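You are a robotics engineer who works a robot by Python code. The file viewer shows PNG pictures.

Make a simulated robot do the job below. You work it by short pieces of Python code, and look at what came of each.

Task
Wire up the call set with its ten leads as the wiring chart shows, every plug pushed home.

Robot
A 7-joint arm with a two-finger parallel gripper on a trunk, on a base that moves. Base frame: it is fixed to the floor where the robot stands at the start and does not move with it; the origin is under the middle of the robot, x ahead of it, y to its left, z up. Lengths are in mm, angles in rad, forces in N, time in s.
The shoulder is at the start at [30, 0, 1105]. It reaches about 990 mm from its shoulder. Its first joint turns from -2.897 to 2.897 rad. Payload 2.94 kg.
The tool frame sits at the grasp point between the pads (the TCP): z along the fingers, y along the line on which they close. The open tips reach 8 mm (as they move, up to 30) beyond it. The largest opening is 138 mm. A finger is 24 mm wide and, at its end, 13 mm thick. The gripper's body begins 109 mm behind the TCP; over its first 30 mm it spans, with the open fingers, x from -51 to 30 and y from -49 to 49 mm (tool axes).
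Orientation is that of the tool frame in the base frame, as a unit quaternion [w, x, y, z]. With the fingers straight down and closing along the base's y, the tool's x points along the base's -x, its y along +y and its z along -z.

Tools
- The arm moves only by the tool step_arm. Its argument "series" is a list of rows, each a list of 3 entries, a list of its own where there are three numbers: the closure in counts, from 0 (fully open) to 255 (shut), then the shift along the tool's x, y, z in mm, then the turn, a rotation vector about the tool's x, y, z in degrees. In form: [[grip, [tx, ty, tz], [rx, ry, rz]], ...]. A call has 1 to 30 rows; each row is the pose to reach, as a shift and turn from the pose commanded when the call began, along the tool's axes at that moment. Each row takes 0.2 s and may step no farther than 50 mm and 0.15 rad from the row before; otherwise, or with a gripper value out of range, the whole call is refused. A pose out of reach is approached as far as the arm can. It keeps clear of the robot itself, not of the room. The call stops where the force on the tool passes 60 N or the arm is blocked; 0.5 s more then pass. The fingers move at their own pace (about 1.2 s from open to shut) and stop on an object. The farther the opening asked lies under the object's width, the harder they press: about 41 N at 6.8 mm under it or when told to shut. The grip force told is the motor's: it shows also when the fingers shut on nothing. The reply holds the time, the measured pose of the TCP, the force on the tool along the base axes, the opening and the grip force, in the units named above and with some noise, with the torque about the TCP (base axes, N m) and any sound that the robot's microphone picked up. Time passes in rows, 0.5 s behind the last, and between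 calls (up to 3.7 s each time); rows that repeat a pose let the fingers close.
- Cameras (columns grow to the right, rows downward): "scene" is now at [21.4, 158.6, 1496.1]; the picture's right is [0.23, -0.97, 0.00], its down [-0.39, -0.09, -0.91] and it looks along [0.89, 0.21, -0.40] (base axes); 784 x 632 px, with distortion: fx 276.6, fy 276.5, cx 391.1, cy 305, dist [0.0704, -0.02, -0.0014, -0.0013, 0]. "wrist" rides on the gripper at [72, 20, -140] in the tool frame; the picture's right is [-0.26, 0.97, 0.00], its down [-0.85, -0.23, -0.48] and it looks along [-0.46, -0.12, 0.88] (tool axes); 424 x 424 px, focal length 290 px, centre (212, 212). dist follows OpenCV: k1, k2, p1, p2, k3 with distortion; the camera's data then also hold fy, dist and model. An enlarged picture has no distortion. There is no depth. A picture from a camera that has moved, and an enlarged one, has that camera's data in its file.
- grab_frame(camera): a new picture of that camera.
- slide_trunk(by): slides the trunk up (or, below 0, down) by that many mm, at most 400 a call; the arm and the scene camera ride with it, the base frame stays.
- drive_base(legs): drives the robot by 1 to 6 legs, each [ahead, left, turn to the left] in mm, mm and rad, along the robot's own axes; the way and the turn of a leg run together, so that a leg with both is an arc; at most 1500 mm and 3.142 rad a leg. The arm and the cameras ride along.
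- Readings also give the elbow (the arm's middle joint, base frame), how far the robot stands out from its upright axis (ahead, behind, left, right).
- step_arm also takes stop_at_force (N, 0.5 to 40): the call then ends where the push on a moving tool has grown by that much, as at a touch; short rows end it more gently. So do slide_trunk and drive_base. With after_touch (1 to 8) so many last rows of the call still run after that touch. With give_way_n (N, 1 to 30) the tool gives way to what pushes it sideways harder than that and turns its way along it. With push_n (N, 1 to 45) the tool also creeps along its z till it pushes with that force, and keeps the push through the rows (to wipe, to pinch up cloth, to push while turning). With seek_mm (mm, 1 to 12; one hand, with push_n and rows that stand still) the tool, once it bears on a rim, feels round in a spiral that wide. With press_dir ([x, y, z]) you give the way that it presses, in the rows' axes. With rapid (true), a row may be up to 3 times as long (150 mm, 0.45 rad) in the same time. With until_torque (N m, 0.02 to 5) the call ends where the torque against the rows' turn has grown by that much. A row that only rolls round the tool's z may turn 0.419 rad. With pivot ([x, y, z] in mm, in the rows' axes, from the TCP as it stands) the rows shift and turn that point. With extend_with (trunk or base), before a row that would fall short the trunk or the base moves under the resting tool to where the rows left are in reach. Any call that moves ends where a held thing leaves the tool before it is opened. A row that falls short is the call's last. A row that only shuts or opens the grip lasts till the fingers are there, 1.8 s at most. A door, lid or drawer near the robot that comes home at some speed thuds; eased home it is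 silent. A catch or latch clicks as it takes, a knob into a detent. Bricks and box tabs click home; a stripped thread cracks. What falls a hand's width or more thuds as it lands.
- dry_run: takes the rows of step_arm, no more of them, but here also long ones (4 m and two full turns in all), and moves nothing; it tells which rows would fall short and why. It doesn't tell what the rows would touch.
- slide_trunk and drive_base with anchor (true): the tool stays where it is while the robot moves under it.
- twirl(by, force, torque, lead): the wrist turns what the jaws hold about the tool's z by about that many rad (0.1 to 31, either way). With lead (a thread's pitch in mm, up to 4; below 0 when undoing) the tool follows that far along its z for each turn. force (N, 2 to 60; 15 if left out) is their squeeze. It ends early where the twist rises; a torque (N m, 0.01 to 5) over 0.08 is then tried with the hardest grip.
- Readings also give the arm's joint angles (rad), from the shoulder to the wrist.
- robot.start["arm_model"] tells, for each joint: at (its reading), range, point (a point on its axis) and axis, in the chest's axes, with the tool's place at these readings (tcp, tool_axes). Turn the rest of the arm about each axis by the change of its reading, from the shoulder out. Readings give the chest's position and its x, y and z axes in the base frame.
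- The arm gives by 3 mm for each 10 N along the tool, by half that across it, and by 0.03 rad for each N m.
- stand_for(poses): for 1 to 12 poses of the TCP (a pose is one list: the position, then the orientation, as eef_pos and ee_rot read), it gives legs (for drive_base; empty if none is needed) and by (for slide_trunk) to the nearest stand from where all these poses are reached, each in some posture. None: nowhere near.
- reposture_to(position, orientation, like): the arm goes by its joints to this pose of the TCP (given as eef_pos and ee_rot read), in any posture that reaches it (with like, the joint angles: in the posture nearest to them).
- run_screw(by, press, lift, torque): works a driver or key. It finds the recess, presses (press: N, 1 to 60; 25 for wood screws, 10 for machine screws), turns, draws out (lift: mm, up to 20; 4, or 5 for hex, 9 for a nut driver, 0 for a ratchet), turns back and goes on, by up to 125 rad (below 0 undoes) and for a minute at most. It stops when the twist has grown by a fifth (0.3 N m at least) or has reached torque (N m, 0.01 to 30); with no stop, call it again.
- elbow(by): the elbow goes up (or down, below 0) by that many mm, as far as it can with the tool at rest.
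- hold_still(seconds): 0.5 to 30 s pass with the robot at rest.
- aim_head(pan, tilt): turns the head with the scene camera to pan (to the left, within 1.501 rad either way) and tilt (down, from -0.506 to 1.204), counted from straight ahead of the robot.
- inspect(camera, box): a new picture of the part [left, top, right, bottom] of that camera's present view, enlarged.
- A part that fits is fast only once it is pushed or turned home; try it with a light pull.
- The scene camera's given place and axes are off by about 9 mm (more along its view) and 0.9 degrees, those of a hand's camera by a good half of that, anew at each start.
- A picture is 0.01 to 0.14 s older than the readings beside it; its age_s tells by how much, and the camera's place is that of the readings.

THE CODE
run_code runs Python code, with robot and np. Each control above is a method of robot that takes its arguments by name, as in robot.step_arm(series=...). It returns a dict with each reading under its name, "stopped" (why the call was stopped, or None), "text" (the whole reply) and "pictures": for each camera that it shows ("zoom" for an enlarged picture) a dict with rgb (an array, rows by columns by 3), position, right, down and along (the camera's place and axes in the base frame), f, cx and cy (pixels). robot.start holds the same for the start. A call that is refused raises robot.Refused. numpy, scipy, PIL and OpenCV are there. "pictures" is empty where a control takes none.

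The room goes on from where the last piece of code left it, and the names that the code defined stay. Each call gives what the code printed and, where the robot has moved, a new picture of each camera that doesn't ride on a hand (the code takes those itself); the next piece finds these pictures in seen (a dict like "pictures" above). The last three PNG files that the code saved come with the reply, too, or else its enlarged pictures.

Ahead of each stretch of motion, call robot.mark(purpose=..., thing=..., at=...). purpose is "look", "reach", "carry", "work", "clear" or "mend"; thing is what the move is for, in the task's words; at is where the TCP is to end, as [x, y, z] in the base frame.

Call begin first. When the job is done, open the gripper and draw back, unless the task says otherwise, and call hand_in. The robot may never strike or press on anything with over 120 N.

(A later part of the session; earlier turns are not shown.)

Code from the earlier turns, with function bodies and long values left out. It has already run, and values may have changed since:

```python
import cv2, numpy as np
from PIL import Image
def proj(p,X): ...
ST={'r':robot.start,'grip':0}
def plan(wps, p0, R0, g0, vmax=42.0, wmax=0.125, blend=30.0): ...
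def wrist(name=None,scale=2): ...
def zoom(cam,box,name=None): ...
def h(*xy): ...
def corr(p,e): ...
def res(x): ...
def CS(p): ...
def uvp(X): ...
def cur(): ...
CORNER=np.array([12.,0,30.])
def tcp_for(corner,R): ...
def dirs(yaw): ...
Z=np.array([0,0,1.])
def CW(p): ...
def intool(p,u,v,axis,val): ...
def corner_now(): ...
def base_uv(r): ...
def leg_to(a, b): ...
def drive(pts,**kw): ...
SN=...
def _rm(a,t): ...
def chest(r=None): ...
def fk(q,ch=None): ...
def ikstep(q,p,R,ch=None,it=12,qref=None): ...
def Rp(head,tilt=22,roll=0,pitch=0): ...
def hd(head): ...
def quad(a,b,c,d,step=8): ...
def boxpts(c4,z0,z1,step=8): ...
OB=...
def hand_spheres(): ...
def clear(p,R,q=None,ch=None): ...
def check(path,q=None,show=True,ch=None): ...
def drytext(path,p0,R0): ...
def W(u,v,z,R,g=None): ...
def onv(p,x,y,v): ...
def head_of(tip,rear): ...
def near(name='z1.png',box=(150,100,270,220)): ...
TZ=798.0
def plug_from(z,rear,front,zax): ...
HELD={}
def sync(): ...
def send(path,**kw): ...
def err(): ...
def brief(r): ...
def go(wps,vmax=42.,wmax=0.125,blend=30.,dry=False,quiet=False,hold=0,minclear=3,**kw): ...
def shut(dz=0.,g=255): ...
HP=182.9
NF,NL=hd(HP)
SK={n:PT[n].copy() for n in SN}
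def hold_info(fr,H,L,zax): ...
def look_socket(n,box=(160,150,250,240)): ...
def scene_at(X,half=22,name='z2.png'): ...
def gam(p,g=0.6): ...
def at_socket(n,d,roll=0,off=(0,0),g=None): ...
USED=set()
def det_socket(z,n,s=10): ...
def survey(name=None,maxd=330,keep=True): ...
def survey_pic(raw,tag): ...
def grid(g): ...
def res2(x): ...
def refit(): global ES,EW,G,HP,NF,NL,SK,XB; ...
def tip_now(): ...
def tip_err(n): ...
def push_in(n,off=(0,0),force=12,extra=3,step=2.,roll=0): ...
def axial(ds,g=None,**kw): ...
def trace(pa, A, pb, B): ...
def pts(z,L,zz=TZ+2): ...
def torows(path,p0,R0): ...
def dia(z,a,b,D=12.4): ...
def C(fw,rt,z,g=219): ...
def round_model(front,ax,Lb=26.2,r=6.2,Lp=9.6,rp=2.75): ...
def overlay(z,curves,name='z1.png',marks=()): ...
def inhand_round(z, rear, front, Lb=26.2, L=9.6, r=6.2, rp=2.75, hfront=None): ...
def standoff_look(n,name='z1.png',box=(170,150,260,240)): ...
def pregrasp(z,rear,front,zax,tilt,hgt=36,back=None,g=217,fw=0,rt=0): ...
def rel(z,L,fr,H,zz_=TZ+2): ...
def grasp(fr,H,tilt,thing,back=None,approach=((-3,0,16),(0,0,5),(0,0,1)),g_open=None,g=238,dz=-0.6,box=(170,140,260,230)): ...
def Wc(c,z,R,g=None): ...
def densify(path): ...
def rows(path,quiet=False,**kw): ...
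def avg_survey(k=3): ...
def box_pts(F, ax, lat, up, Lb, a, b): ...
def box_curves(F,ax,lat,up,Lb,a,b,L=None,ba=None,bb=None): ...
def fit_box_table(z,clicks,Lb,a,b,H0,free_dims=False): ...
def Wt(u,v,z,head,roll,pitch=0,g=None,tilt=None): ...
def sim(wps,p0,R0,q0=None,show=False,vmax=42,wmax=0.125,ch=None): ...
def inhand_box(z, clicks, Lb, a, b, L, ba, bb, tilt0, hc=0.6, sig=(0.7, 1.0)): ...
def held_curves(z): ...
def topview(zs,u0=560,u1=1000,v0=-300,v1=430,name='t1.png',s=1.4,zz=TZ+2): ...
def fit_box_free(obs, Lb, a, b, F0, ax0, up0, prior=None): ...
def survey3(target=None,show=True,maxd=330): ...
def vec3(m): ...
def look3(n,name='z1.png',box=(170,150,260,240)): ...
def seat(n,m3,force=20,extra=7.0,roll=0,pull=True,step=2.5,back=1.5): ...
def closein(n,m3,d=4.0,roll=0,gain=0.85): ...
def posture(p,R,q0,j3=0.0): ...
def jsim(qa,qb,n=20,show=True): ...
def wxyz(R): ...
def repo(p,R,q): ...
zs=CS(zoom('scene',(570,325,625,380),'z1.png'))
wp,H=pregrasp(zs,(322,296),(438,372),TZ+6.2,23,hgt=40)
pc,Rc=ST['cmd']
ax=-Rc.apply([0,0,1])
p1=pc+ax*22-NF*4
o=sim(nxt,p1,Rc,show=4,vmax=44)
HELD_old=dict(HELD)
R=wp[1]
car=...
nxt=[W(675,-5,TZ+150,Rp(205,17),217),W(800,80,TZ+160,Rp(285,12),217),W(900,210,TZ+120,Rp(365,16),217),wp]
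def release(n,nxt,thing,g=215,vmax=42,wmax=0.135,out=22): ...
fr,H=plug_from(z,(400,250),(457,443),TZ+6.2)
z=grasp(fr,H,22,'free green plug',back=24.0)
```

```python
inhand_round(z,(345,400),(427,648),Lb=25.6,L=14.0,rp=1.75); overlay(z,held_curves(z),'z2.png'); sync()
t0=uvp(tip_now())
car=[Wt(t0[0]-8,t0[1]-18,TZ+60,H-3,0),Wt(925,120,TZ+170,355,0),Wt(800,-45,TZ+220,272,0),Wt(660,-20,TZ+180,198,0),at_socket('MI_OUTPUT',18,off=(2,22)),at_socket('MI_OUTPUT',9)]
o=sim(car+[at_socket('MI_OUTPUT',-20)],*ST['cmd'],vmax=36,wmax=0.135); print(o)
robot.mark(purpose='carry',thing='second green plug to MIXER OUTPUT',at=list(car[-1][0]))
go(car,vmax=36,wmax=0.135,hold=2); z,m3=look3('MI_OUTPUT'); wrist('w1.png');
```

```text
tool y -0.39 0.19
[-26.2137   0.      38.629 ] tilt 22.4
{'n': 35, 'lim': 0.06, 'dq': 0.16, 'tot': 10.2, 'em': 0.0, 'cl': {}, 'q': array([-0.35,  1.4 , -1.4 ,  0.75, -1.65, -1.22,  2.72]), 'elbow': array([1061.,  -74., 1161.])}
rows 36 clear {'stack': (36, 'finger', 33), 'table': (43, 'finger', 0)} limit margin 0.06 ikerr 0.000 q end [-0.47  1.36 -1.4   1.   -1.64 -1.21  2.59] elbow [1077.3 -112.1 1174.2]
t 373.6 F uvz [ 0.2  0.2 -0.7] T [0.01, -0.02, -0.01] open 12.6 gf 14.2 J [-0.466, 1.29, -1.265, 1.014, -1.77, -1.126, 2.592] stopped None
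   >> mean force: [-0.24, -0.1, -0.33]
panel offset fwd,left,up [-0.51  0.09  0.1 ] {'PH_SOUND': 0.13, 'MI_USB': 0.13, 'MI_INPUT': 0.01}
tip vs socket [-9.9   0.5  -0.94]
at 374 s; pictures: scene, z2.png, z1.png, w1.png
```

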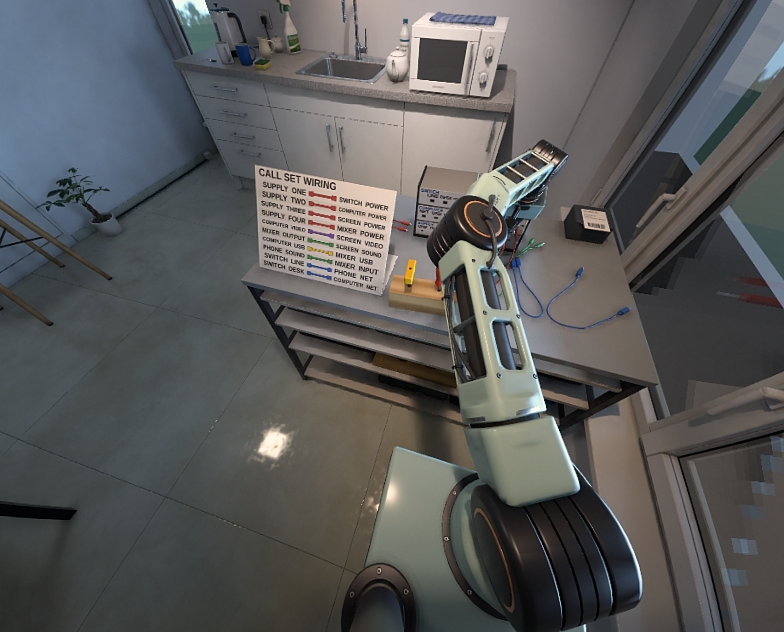

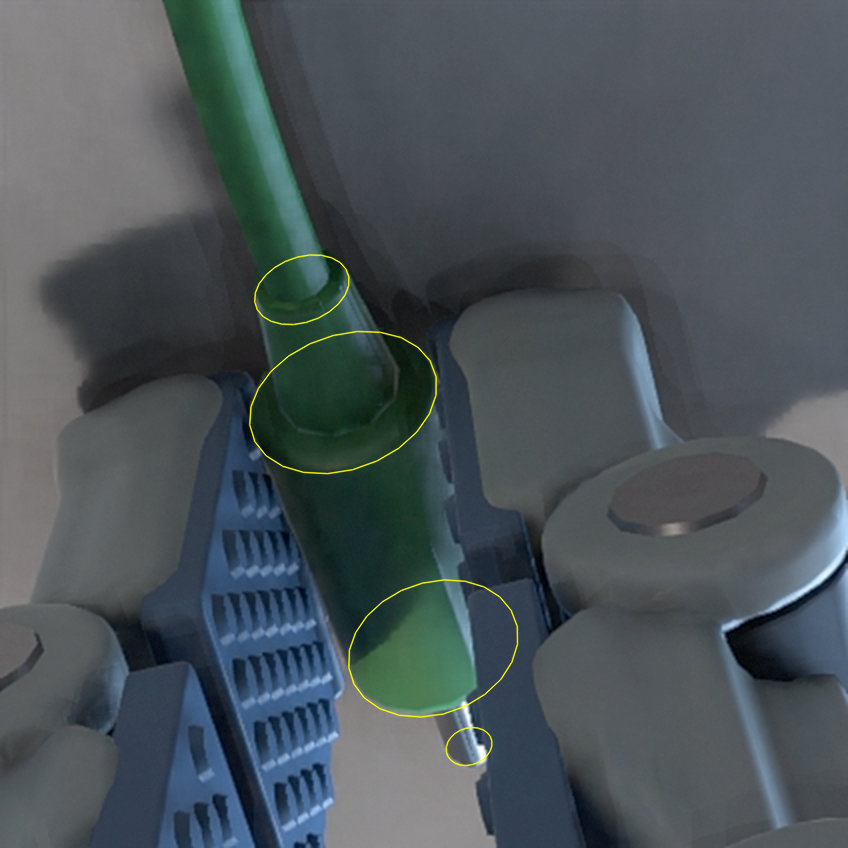

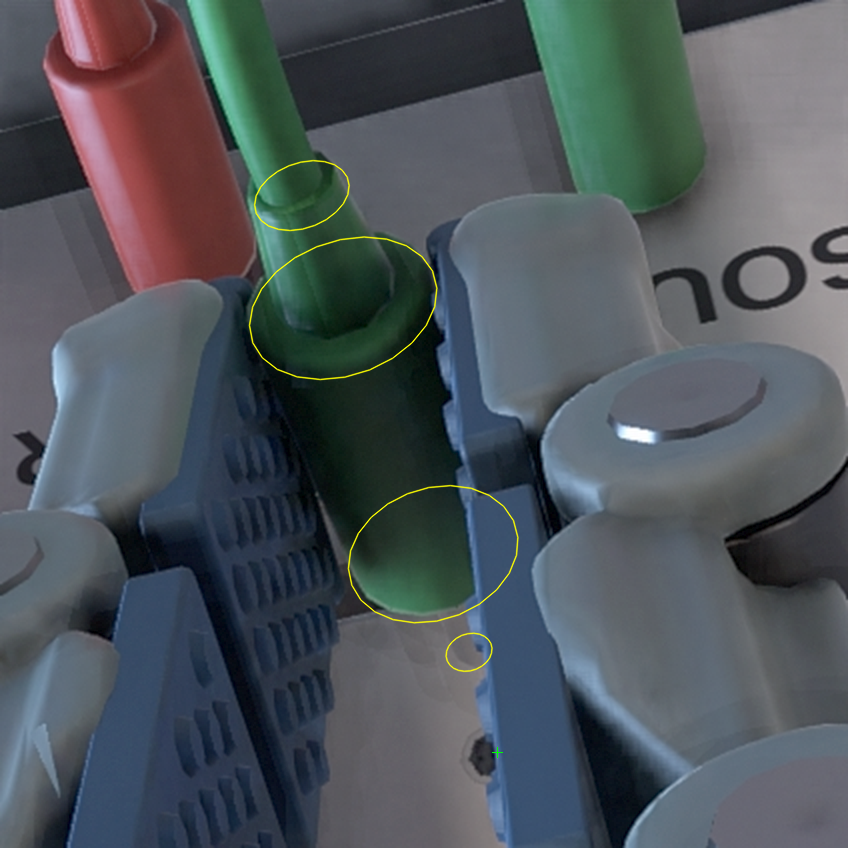

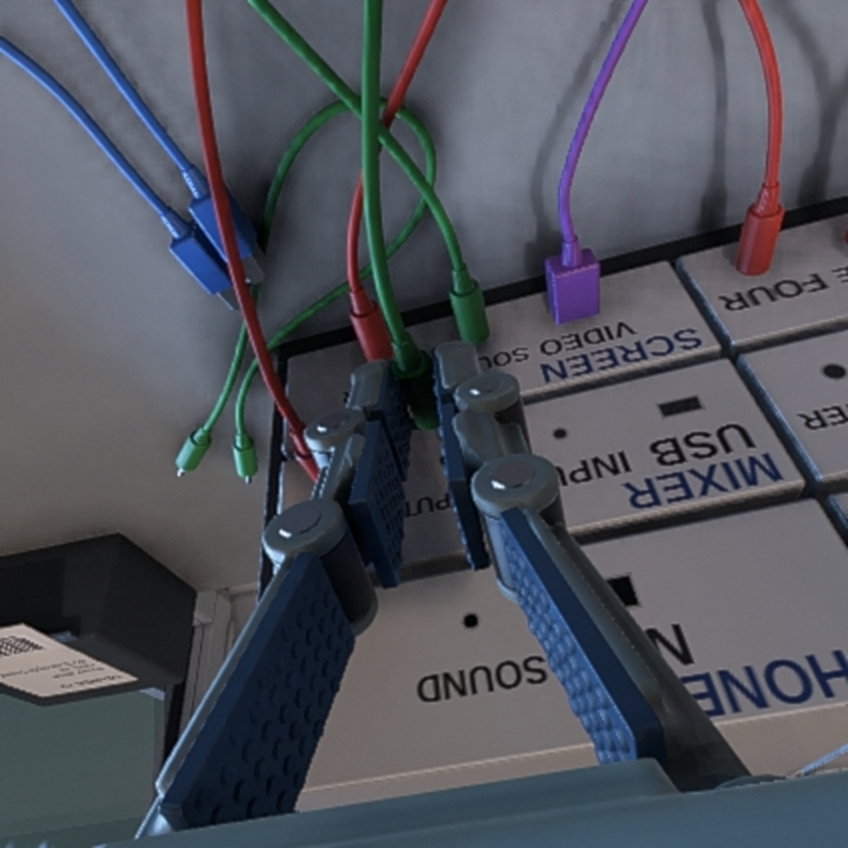

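```python
inhand_round(z,(345,305),(429,546),Lb=25.6,L=14.0,rp=1.75,hfront=6.4)
m3=survey3(); print(tip_err('MI_OUTPUT')-m3)
ok=seat('MI_OUTPUT',m3,force=17,back=0.8); z=CW(zoom('wrist',(170,150,260,240))); overlay(z,held_curves(z),'z2.png')
```

```text
tool y -0.11 0.25
[-25.5905   0.      39.1341] tilt 23.9
panel offset fwd,left,up [-0.51  0.09  0.1 ] {'PH_SOUND': 0.13, 'MI_USB': 0.13, 'MI_INPUT': 0.01}
[-10.2845   0.4978  -1.652 ]
t 376.6 F uvz [12.  -0.7 -1.7] T [0.07, -0.25, 0.02] open 12.6 gf 14.8 J [-0.367, 1.337, -1.264, 0.808, -1.778, -1.154, 2.693] stopped None
   >> heard: snap
pushed: tip [16.75 -0.24 -1.03] SNAP
t 377.5 F uvz [-6.9  0.6 -2.5] T [-0.05, 0.09, -0.02] open 12.6 gf 14.6 J [-0.396, 1.323, -1.262, 0.873, -1.768, -1.124, 2.66] stopped None
pulled: tip [15.58  0.19 -1.25] force along 6.9
at 378 s; pictures: scene, z2.png
```

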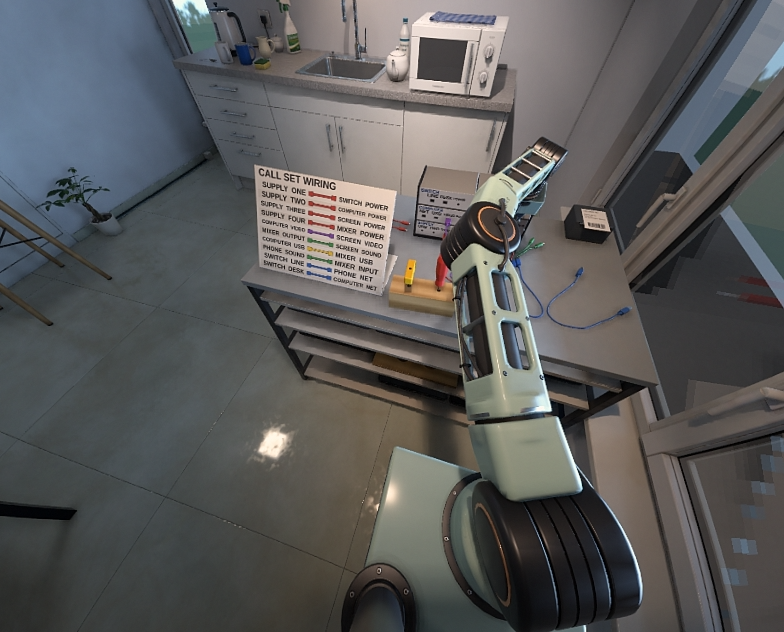

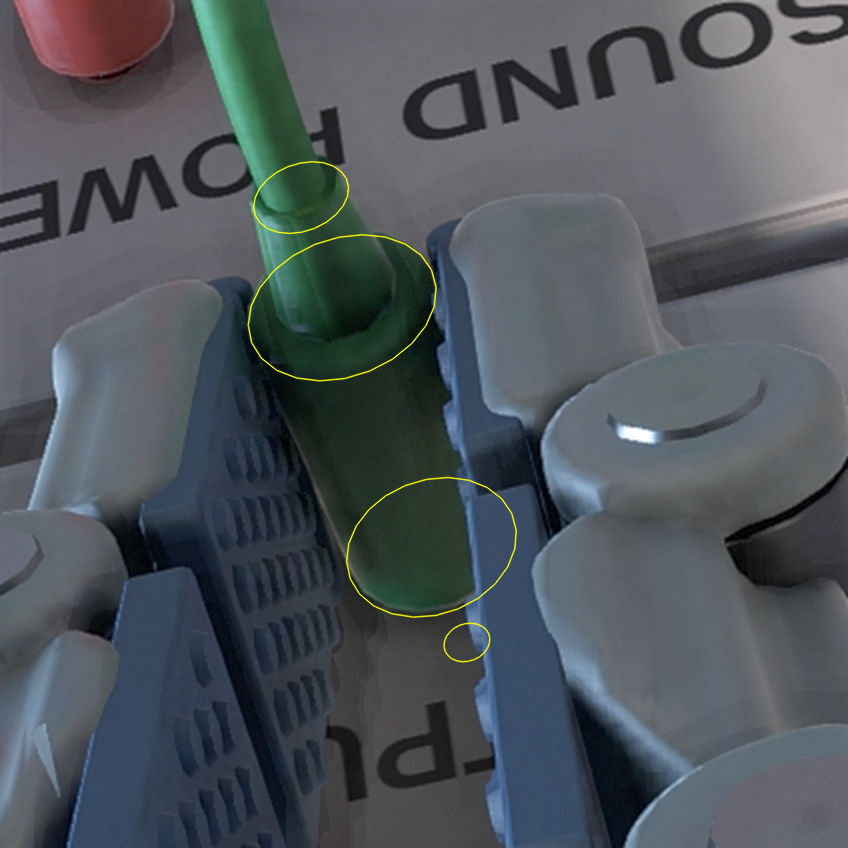

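```python
w=CW(wrist('w1.png')); u_,v_=proj(w,SK['SC_POWER']-NF*10); m3=survey3()
z=CW(zoom('wrist',(u_-25,v_-25,u_+25,v_+25))); overlay(z,round_model(SK['SC_POWER']+vec3(m3),NF),'z1.png')
im=np.array(Image.fromarray(z['rgb']).resize((848,848),Image.LANCZOS)); Image.fromarray((255*(im/255.)**0.6).astype(np.uint8)).save('z2.png')
```

```text
panel offset fwd,left,up [-0.83  0.6  -0.46] {'MI_USB': 0.03, 'MI_INPUT': 0.03}
at 378 s; pictures: w1.png, z1.png, z2.png
```

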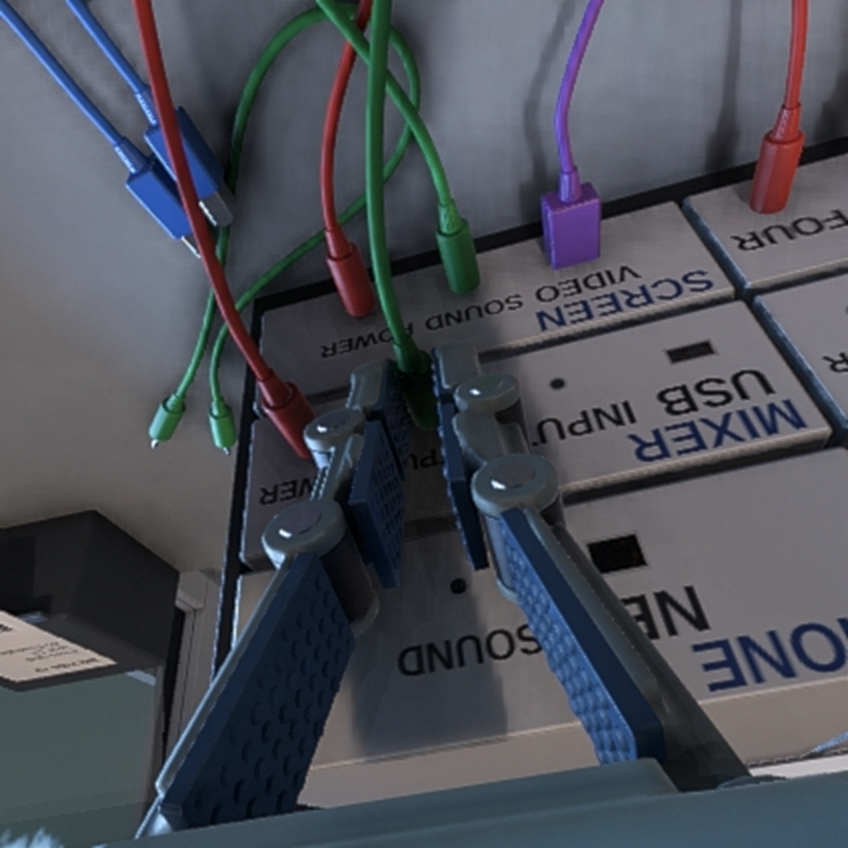

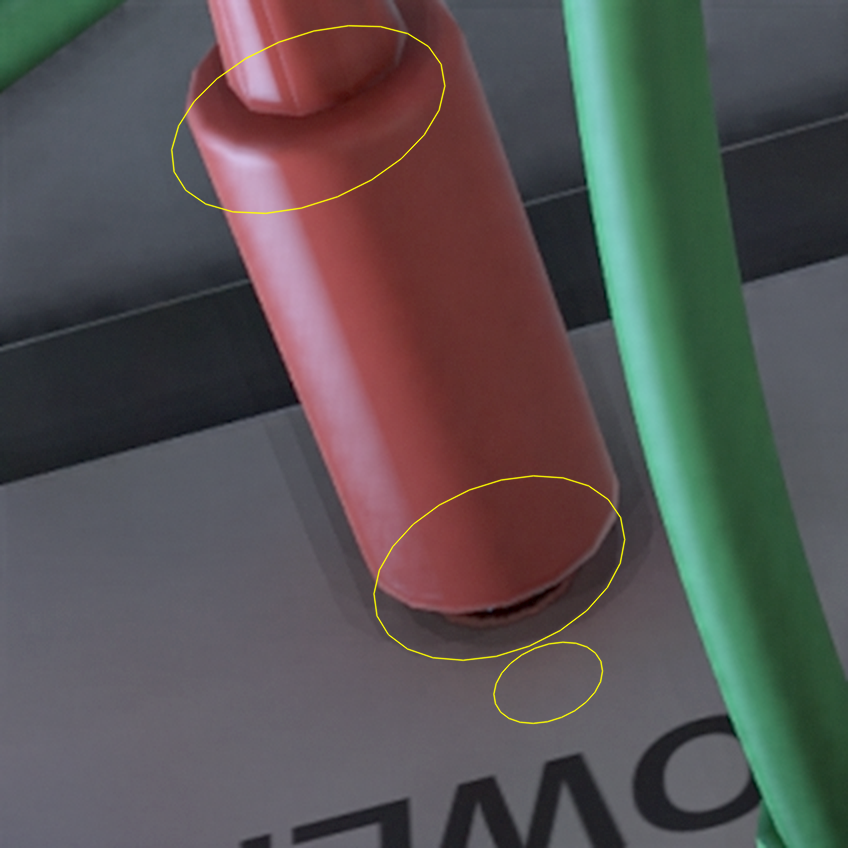

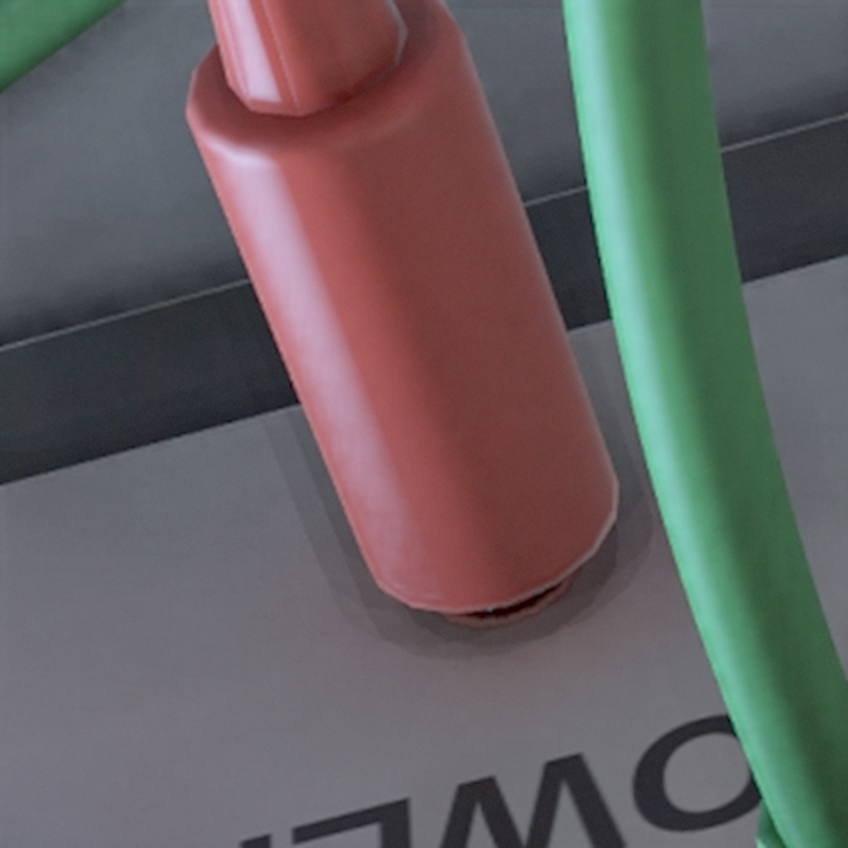

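```python
def seat_views(names,name='z1.png',m3=None,half=22):
    w=CW(wrist()); m3=survey3() if m3 is None else m3; ims=[]
    for n in names:
        u_,v_=proj(w,SK[n]-NF*11); u_=np.clip(u_,half,424-half); v_=np.clip(v_,half,424-half)
        z=CW(zoom('wrist',(u_-half,v_-half,u_+half,v_+half))); F=SK[n]+vec3(m3)
        k=KIND[n]; cv=round_model(F,NF,25.8)[:2] if k=='round' else box_curves(F,NF,NL,Z,*BOXD[k])
        overlay(z,cv,'tmp.png'); im=np.array(Image.open('tmp.png').convert('RGB').resize((560,560),Image.LANCZOS)).copy(); cv2.putText(im,n,(5,20),0,0.7,(255,255,0),2); ims.append(im)
    while len(ims)%2: ims.append(np.zeros_like(ims[0]))
    c=3 if len(ims)%3==0 else 2
    Image.fromarray(np.vstack([np.hstack(ims[i:i+c]) for i in range(0,len(ims),c)])).save(name)
KIND={n:('hdmi' if 'VIDEO' in n else 'usb' if 'USB' in n else 'rj' if n in('SW_LINE','SW_DESK','PH_NET','CO_NET') else 'round') for n in SN}
BOXD={'hdmi':(25,17.7,12.2)}
seat_views(['SC_POWER','FOUR','MI_POWER','SC_SOUND','SC_VIDEO','MI_OUTPUT'],m3=m3)
import os; os.remove('tmp.png')
```

```text
at 378 s; pictures: z1.png
```

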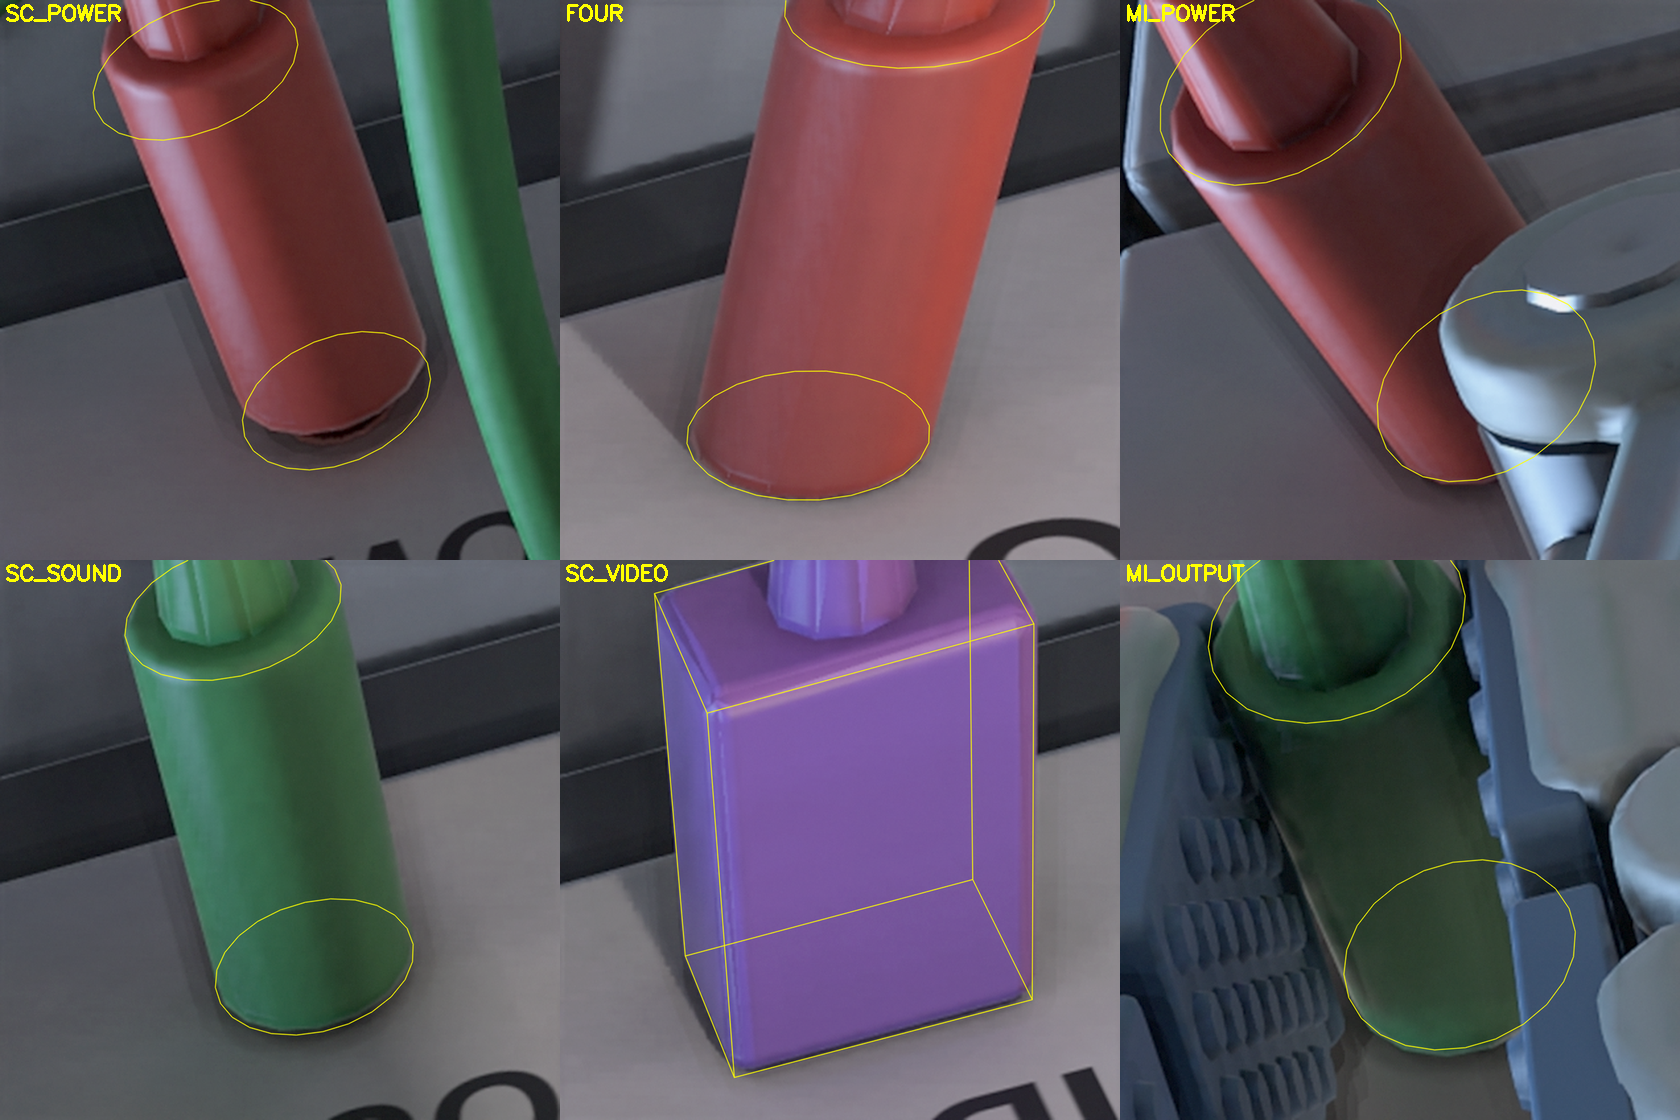

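```python
pc,Rc=ST['cmd']; ax=-Rc.apply([0,0,1]); p1=pc+ax*22-NF*4
RO=62; Rg=Rp(HP,22,RO); upg=Rp(HP,0,RO).apply([0,0,-1]); zg=Rg.apply([0,0,1])
cg=SK['SC_POWER']-NF*27.0-upg*9.0; pg=tcp_for(cg,Rg)
nxt=[W(660,45,TZ+165,Rp(HP,23,15),217),W(660,120,TZ+125,Rp(HP,22,48),217),(pg-zg*62,Rg,217)]
print(uvp(cg),uvp(cg-zg*62)); print(sim(nxt+[(pg,Rg,217)],p1,Rc,show=3,vmax=36))
```

```text
[624.5  22.8 832.3] [645.4  74.6 859.3]
0 [-0.4   1.24 -1.25  0.97 -1.76 -1.19  2.58] elbow [1076.  -87. 1212.] wrist [ 749.   42. 1205.]
3 [-0.11  1.18 -1.07  0.9  -1.61 -1.41  2.48] elbow [1061.    9. 1226.] wrist [ 760.  190. 1208.]
6 [ 0.36  1.46 -0.85  0.27 -1.42 -1.57  2.7 ] elbow [1068.  168. 1121.] wrist [ 752.  322. 1118.]
9 [ 0.42  1.72 -0.7   0.03 -1.28 -1.52  2.77] elbow [1084.  182. 1025.] wrist [755. 300. 988.]
{'n': 12, 'lim': 0.0, 'dq': 0.36, 'tot': 5.2, 'em': 0.132, 'cl': {'window': (19, 'j6', 7)}, 'q': array([ 0.37,  1.75, -0.69,  0.03, -1.28, -1.46,  2.77]), 'elbow': array([1078.,  163., 1015.])}
at 378 s; pictures: none, as the robot has not moved
```

```python
TI=34; Rg=Rp(HP,TI,RO); zg=Rg.apply([0,0,1])
cg=SK['SC_POWER']-NF*25.0-upg*10.5; pg=tcp_for(cg,Rg)
nxt=[W(668,50,TZ+165,Rp(HP,28,18),217),W(675,112,TZ+115,Rp(HP,TI,52),217),(pg-zg*72,Rg,217),(pg-zg*42,Rg,217)]
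o=sim(nxt+[(pg,Rg,217),(pg+NF*8,Rg,217)],p1,Rc,show=3,vmax=36); print(o)
if o['lim']>0.08:
    r=release('MI_OUTPUT',nxt,'red plug in SCREEN POWER, which stands 2.5 mm out',g=217,vmax=36)
    m3=survey3(); z=CW(zoom('wrist',(150,110,270,230))); overlay(z,round_model(SK['SC_POWER']+vec3(m3),NF,25.8)[:2],'z1.png'); wrist('w1.png')
```

```text
0 [-0.42  1.23 -1.25  1.01 -1.74 -1.16  2.56] elbow [1079.  -94. 1213.] wrist [ 754.   41. 1200.]
3 [-0.25  1.09 -1.09  1.19 -1.55 -1.29  2.32] elbow [1079.  -33. 1256.] wrist [ 800.  174. 1202.]
6 [ 0.04  1.19 -0.87  1.12 -1.35 -1.46  2.25] elbow [1059.   56. 1219.] wrist [ 818.  287. 1109.]
9 [ 0.19  1.41 -0.68  0.9  -1.19 -1.5   2.31] elbow [1050.  106. 1137.] wrist [806. 307. 983.]
12 [ 0.18  1.54 -0.65  0.65 -1.16 -1.36  2.42] elbow [1047.  100. 1089.] wrist [763. 255. 952.]
{'n': 13, 'lim': 0.44, 'dq': 0.1, 'tot': 4.4, 'em': 0.0, 'cl': {}, 'q': array([ 0.18,  1.54, -0.65,  0.65, -1.16, -1.36,  2.42]), 'elbow': array([1047.,  100., 1089.])}
rows 16 clear {'stack': (11, 'finger', 0), 'table': (33, 'finger', 14)} limit margin 0.33 ikerr 0.000 q end [ 0.18  1.44 -0.67  0.85 -1.18 -1.46  2.33] elbow [1047.5  100.5 1123.4]
t 381.5 F uvz [-0.5  0.2  0.1] T [0.04, -0.01, 0.01] open 20.3 gf 0.1 J [0.169, 1.435, -0.661, 0.873, -1.178, -1.456, 2.318] stopped None
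(array([ 1.7, -2. , -0.6]), array([-0.13, -0.29, -0.  ]))
panel offset fwd,left,up [-0.14  0.06  0.42] {'PH_NET': 0.11, 'PH_SOUND': 0.32, 'CO_POWER': 0.32, 'MI_USB': 0.16, 'MI_INPUT': 0.06}
at 382 s; pictures: scene, z1.png, w1.png
```

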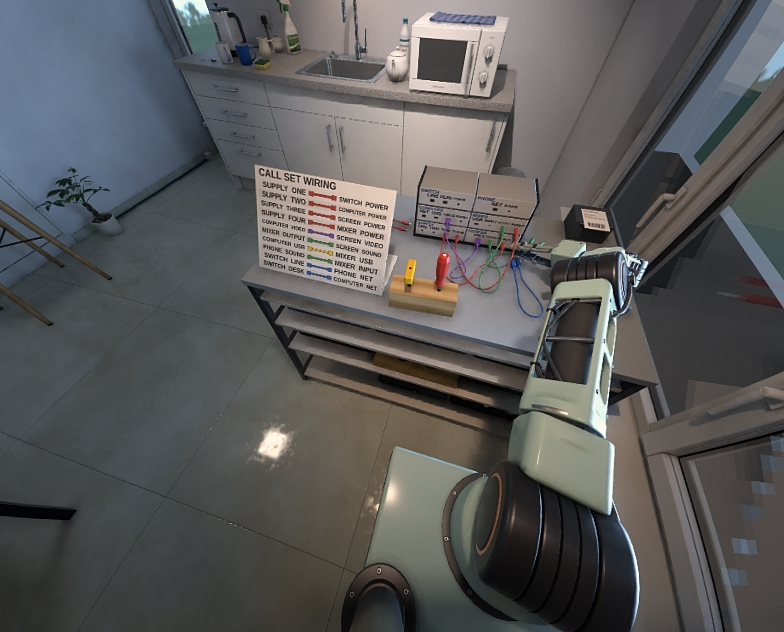

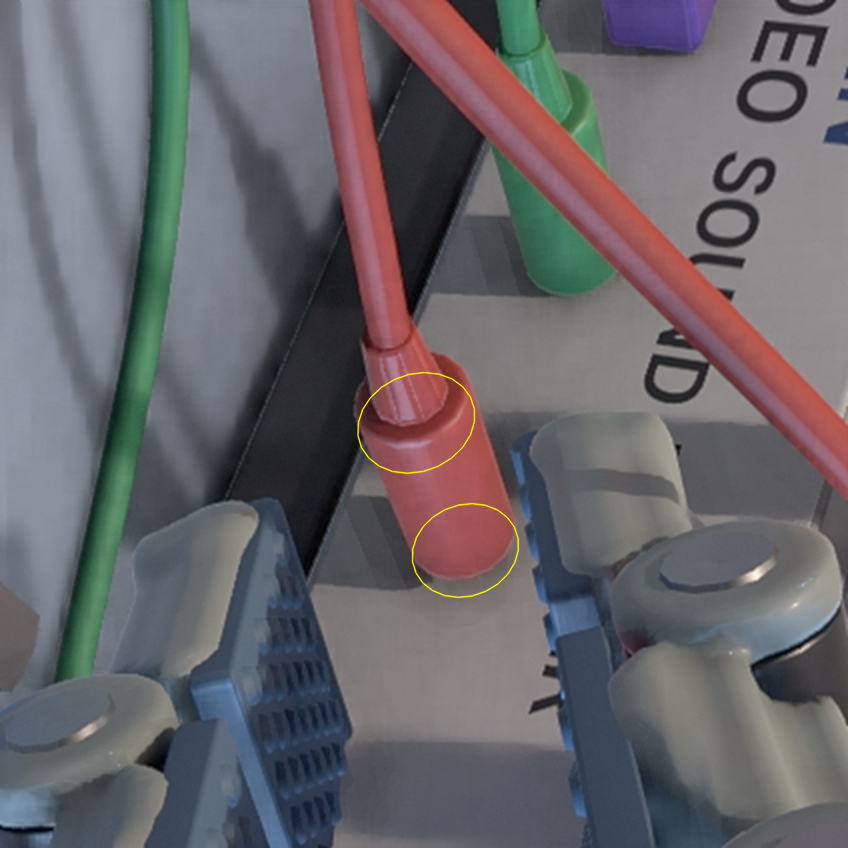

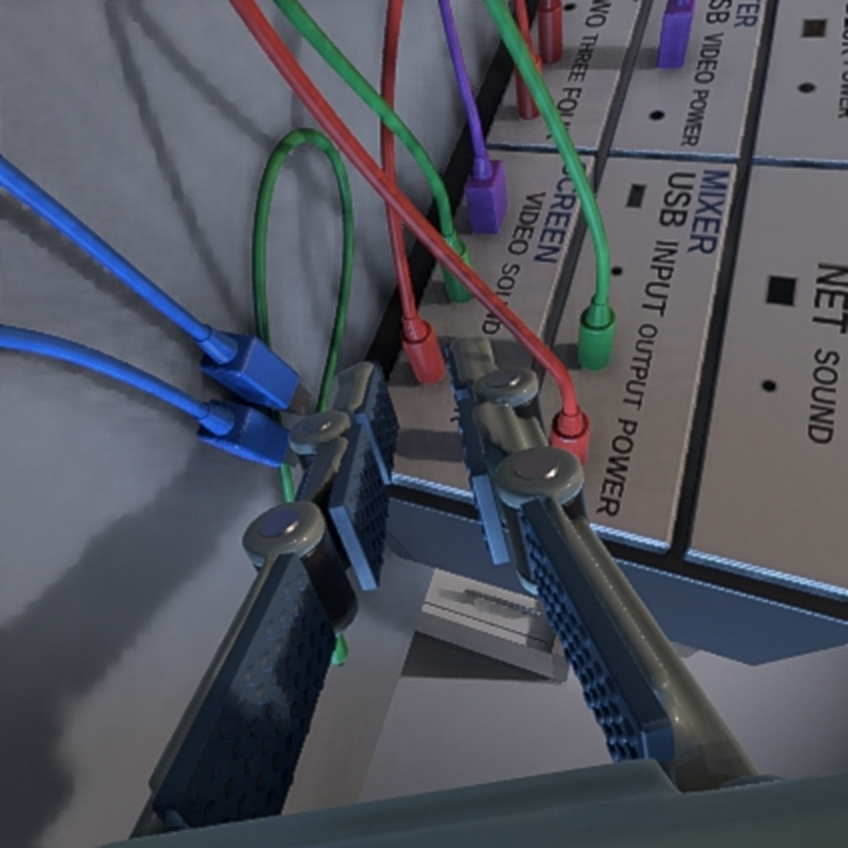

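```python
robot.mark(purpose='mend',thing='red plug in SCREEN POWER, to be pressed home again',at=list(pg))
pc,Rc=ST['cmd']; pm,Rm=cur(); pg2=pg+vec3(m3)+(pc-pm)*0.4
rows([(pg2-zg*d,Rg,217) for d in (32,18,6,0,0)])
m3=survey3(); p,R=cur(); print('plug rear in tool',R.inv().apply(SK['SC_POWER']+vec3(m3)-NF*15-p).round(2),'corner back',((SK['SC_POWER']+vec3(m3)-corner_now())@NF).round(1))
z=CW(zoom('wrist',(170,140,260,230))); overlay(z,round_model(SK['SC_POWER']+vec3(m3),NF,25.8)[:2],'z1.png')
```

```text
t 383.0 F uvz [ 0.4 -0.4  0.2] T [0.03, -0.03, -0.02] open 20.3 gf 0.1 J [0.155, 1.499, -0.641, 0.749, -1.166, -1.377, 2.372] stopped None
panel offset fwd,left,up [-0.33 -0.97  0.37] {'CO_POWER': 0.03, 'MI_USB': 0.03}
plug rear in tool [-3.03  0.76 25.38] corner back 24.8
at 383 s; pictures: scene, z1.png
```

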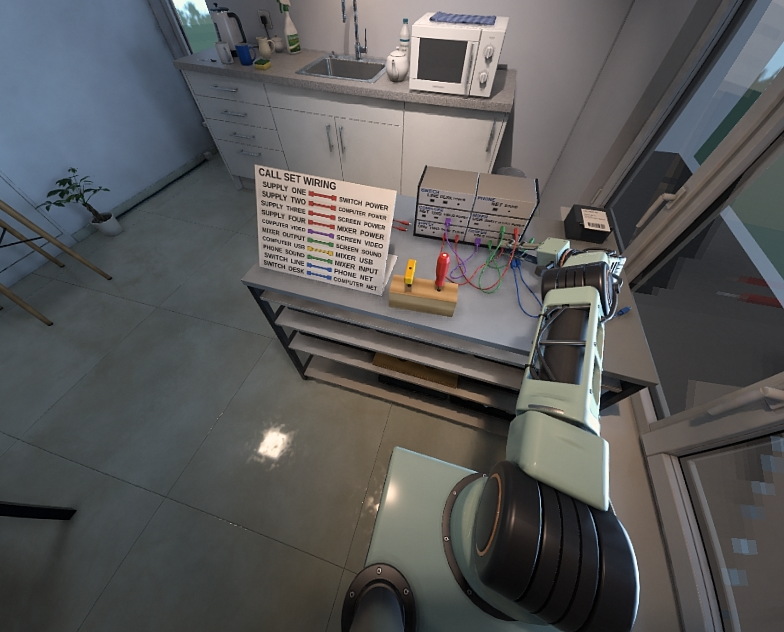

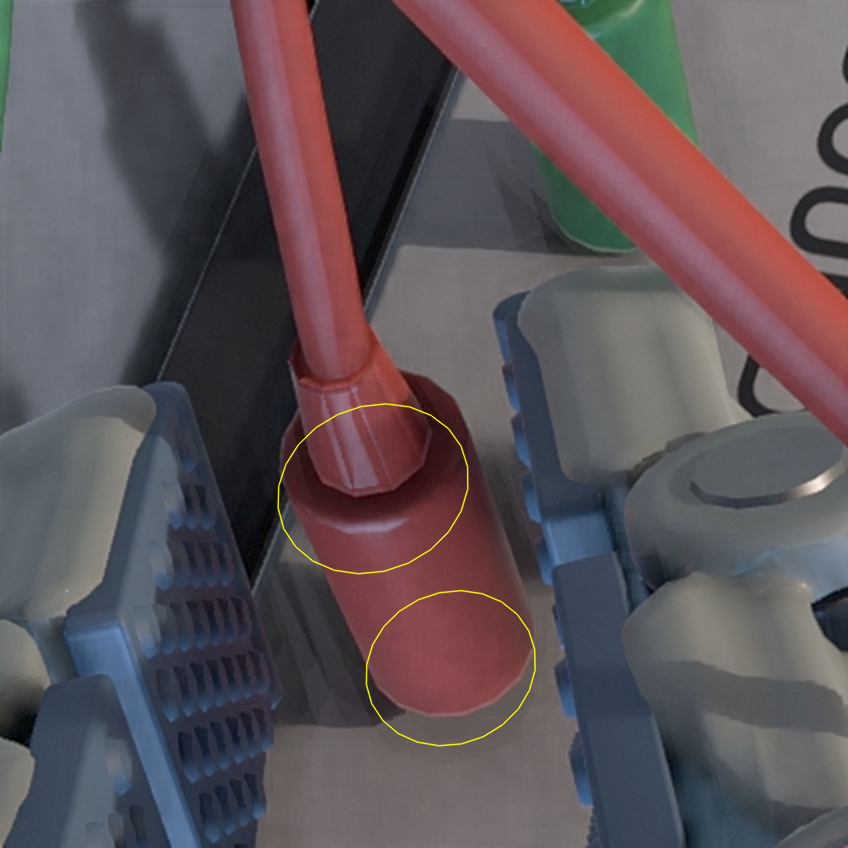

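```python
pc,Rc=ST['cmd']; p2=pc-NF*2.2+Rc.apply([0,0.6,0])
robot.mark(purpose='mend',thing='press the red plug home again in SCREEN POWER',at=list(p2+NF*4))
rows([(p2,Rc,217),(p2,Rc,238),(p2,Rc,238)])
r=axial([1.5,3,5,7,9,10.5,10.5],stop_at_force=17); snap='snap' in r['text']; print('snap',snap,'corner back',((SK['SC_POWER']+vec3(m3)-corner_now())@NF).round(1))
m3=survey3(); z=CW(zoom('wrist',(170,140,260,230))); overlay(z,round_model(SK['SC_POWER']+vec3(m3),NF,25.8)[:2],'z1.png')
```

```text
t 384.1 F uvz [ 0.7 -0.2 -0.3] T [-0.01, -0.02, 0.04] open 12.2 gf 16.4 J [0.152, 1.494, -0.641, 0.764, -1.166, -1.382, 2.365] stopped None
   >> mean force: [0.66, 0.27, -0.29]
t 385.7 F uvz [17.6 -0.1  0.8] T [0.04, -0.12, 0.36] open 12.2 gf 16.1 J [0.178, 1.529, -0.648, 0.667, -1.182, -1.379, 2.419] stopped None
snap False corner back 24.5
panel offset fwd,left,up [-0.64 -0.35  0.51] {'CO_POWER': 0.06, 'MI_USB': 0.06}
at 386 s; pictures: scene, z1.png
```

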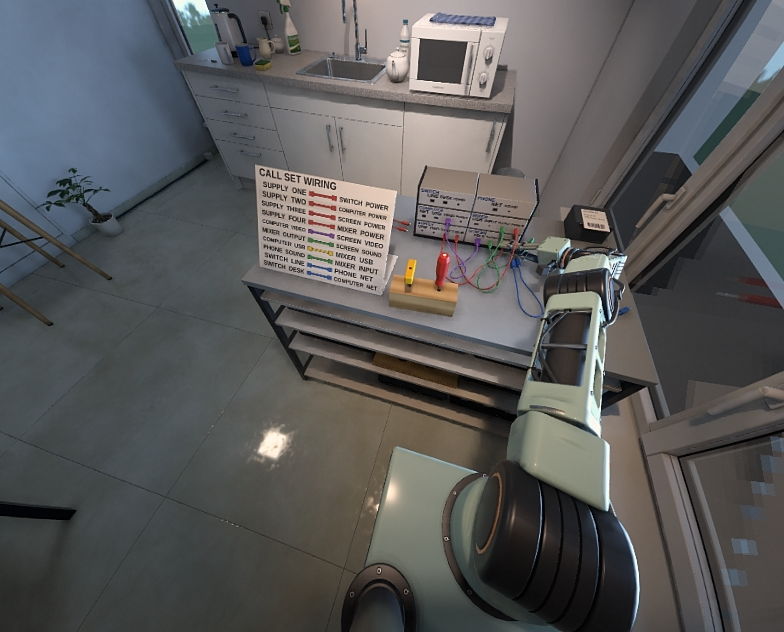

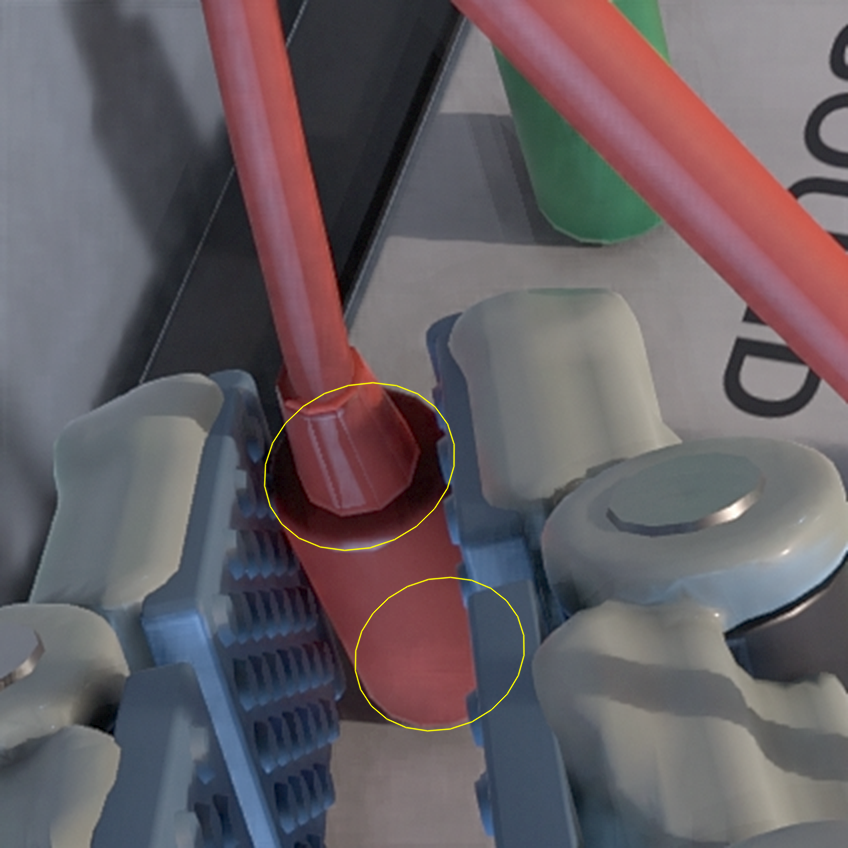

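```python
robot.mark(purpose='work',thing='light pull on the red plug in SCREEN POWER',at=list(ST['cmd'][0]-NF*8))
r=axial([-4,-7,-8.2,-8.2,-8.2]); print('force along',round(float(np.array(r['wrist_force'])@NF),1), r['text'][-120:])
m3=survey3(); z=CW(zoom('wrist',(170,140,260,230))); overlay(z,round_model(SK['SC_POWER']+vec3(m3),NF,25.8)[:2],'z1.png'); print('corner back',((SK['SC_POWER']+vec3(m3)-corner_now())@NF).round(1))
```

```text
t 386.8 F uvz [-2.8 -1.  -1.9] T [0.01, -0.05, 0.0] open 12.2 gf 15.7 J [0.157, 1.499, -0.641, 0.74, -1.169, -1.375, 2.381] stopped None
   >> mean force: [-2.16, -1.93, -1.38]
force along 2.9  axes: [[-0.9248, -0.3806, -0.0004], [0.3806, -0.9248, -0.0001], [-0.0004, -0.0002, 1.0]]
head pan, tilt: [0.251, 0.902]
panel offset fwd,left,up [-1.72  0.51  1.66] {'CO_POWER': 0.1, 'MI_USB': 0.08}
corner back 23.9
at 387 s; pictures: scene, z1.png
```

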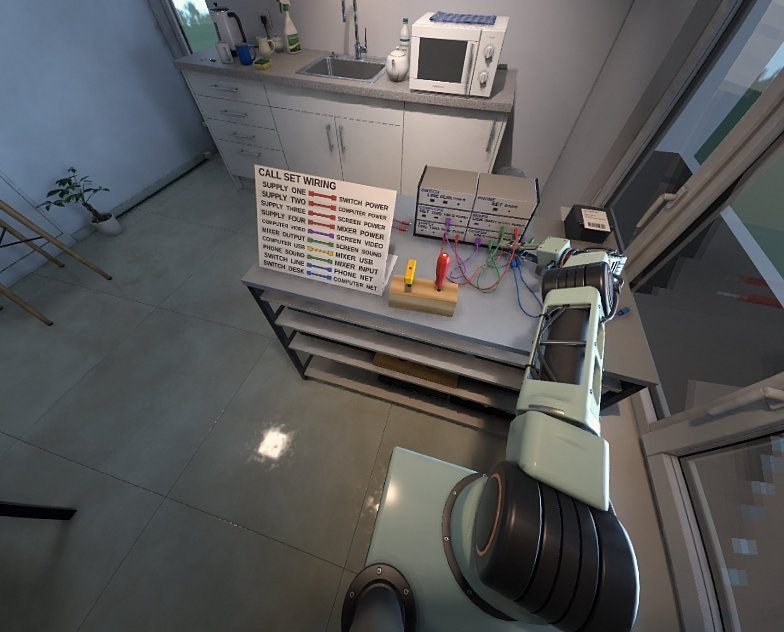

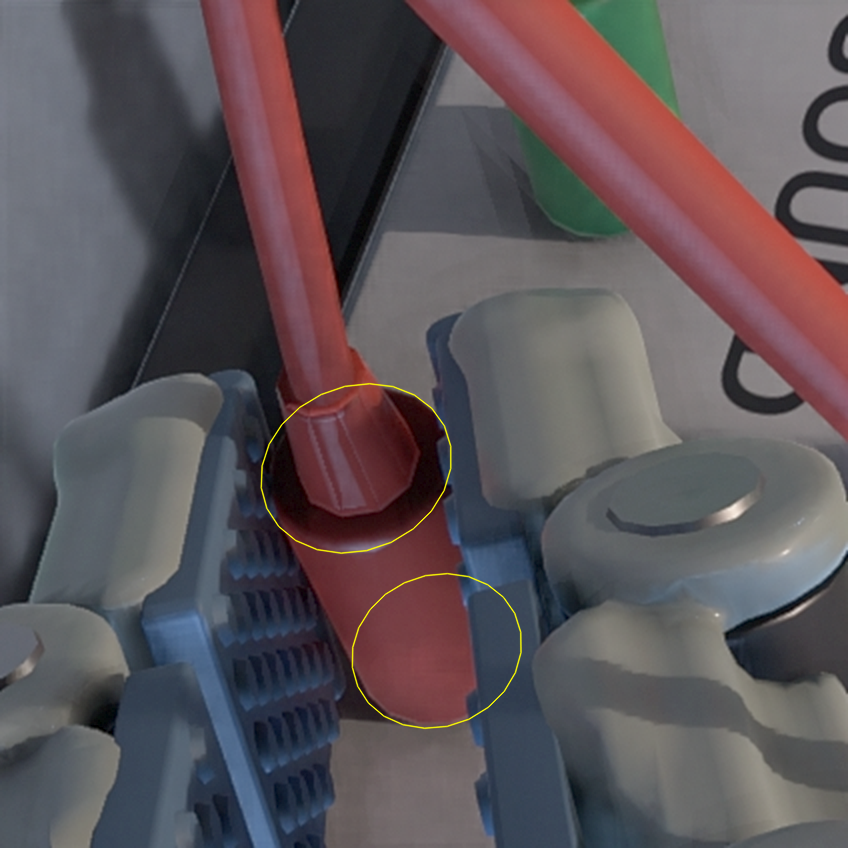

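```python
r=axial([-1.2,-1.2,-1.2]); print('force along',round(float(np.array(r['wrist_force'])@NF),1))
m3=survey3(); z=CW(zoom('wrist',(170,140,260,230))); overlay(z,round_model(SK['SC_POWER']+vec3(m3),NF,25.8)[:2],'z1.png'); print('corner back',((SK['SC_POWER']+vec3(m3)-corner_now())@NF).round(1))
for k in ('chart','stack','block','red','yel'):
    P=np.array([uvp(x) for x in OB[k]]); print(k,P.min(0),P.max(0))
P=np.array([uvp(x) for x in OB['chart']])
import matplotlib; matplotlib.use('Agg'); import matplotlib.pyplot as plt
fig,axs=plt.subplots(1,2,figsize=(12,6)); axs[0].scatter(P[:,1],-P[:,0],c=P[:,2],s=2); axs[0].set_aspect(1); axs[1].scatter(P[:,0],P[:,2],s=2); axs[1].set_aspect(1); plt.savefig('t1.png')
```

```text
t 387.5 F uvz [-5.5 -0.7 -2.1] T [0.02, -0.02, -0.1] open 12.2 gf 16.2 J [0.155, 1.496, -0.641, 0.75, -1.169, -1.375, 2.375] stopped None
   >> mean force: [-3.78, -2.4, -1.69]
force along 5.5
panel offset fwd,left,up [-1.19  0.24  0.81] {'CO_POWER': 0.08, 'MI_USB': 0.08}
corner back 24.1
chart [ 735. -730.  801.] [ 928. -307. 1066.]
stack [ 452. -294.  798.] [613.  82. 997.]
block [ 874. -277.  798.] [952. -76. 856.]
red [ 886. -157.  850.] [ 914. -129.  996.]
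yel [ 865. -238.  850.] [ 955. -212.  937.]
Traceback (most recent call last):
  File "code170", line 7, in <module>
    import matplotlib; matplotlib.use('Agg'); import matplotlib.pyplot as plt
    ^^^^^^^^^^^^^^^^^
ModuleNotFoundError: No module named 'matplotlib'
at 388 s; pictures: scene, z1.png
```

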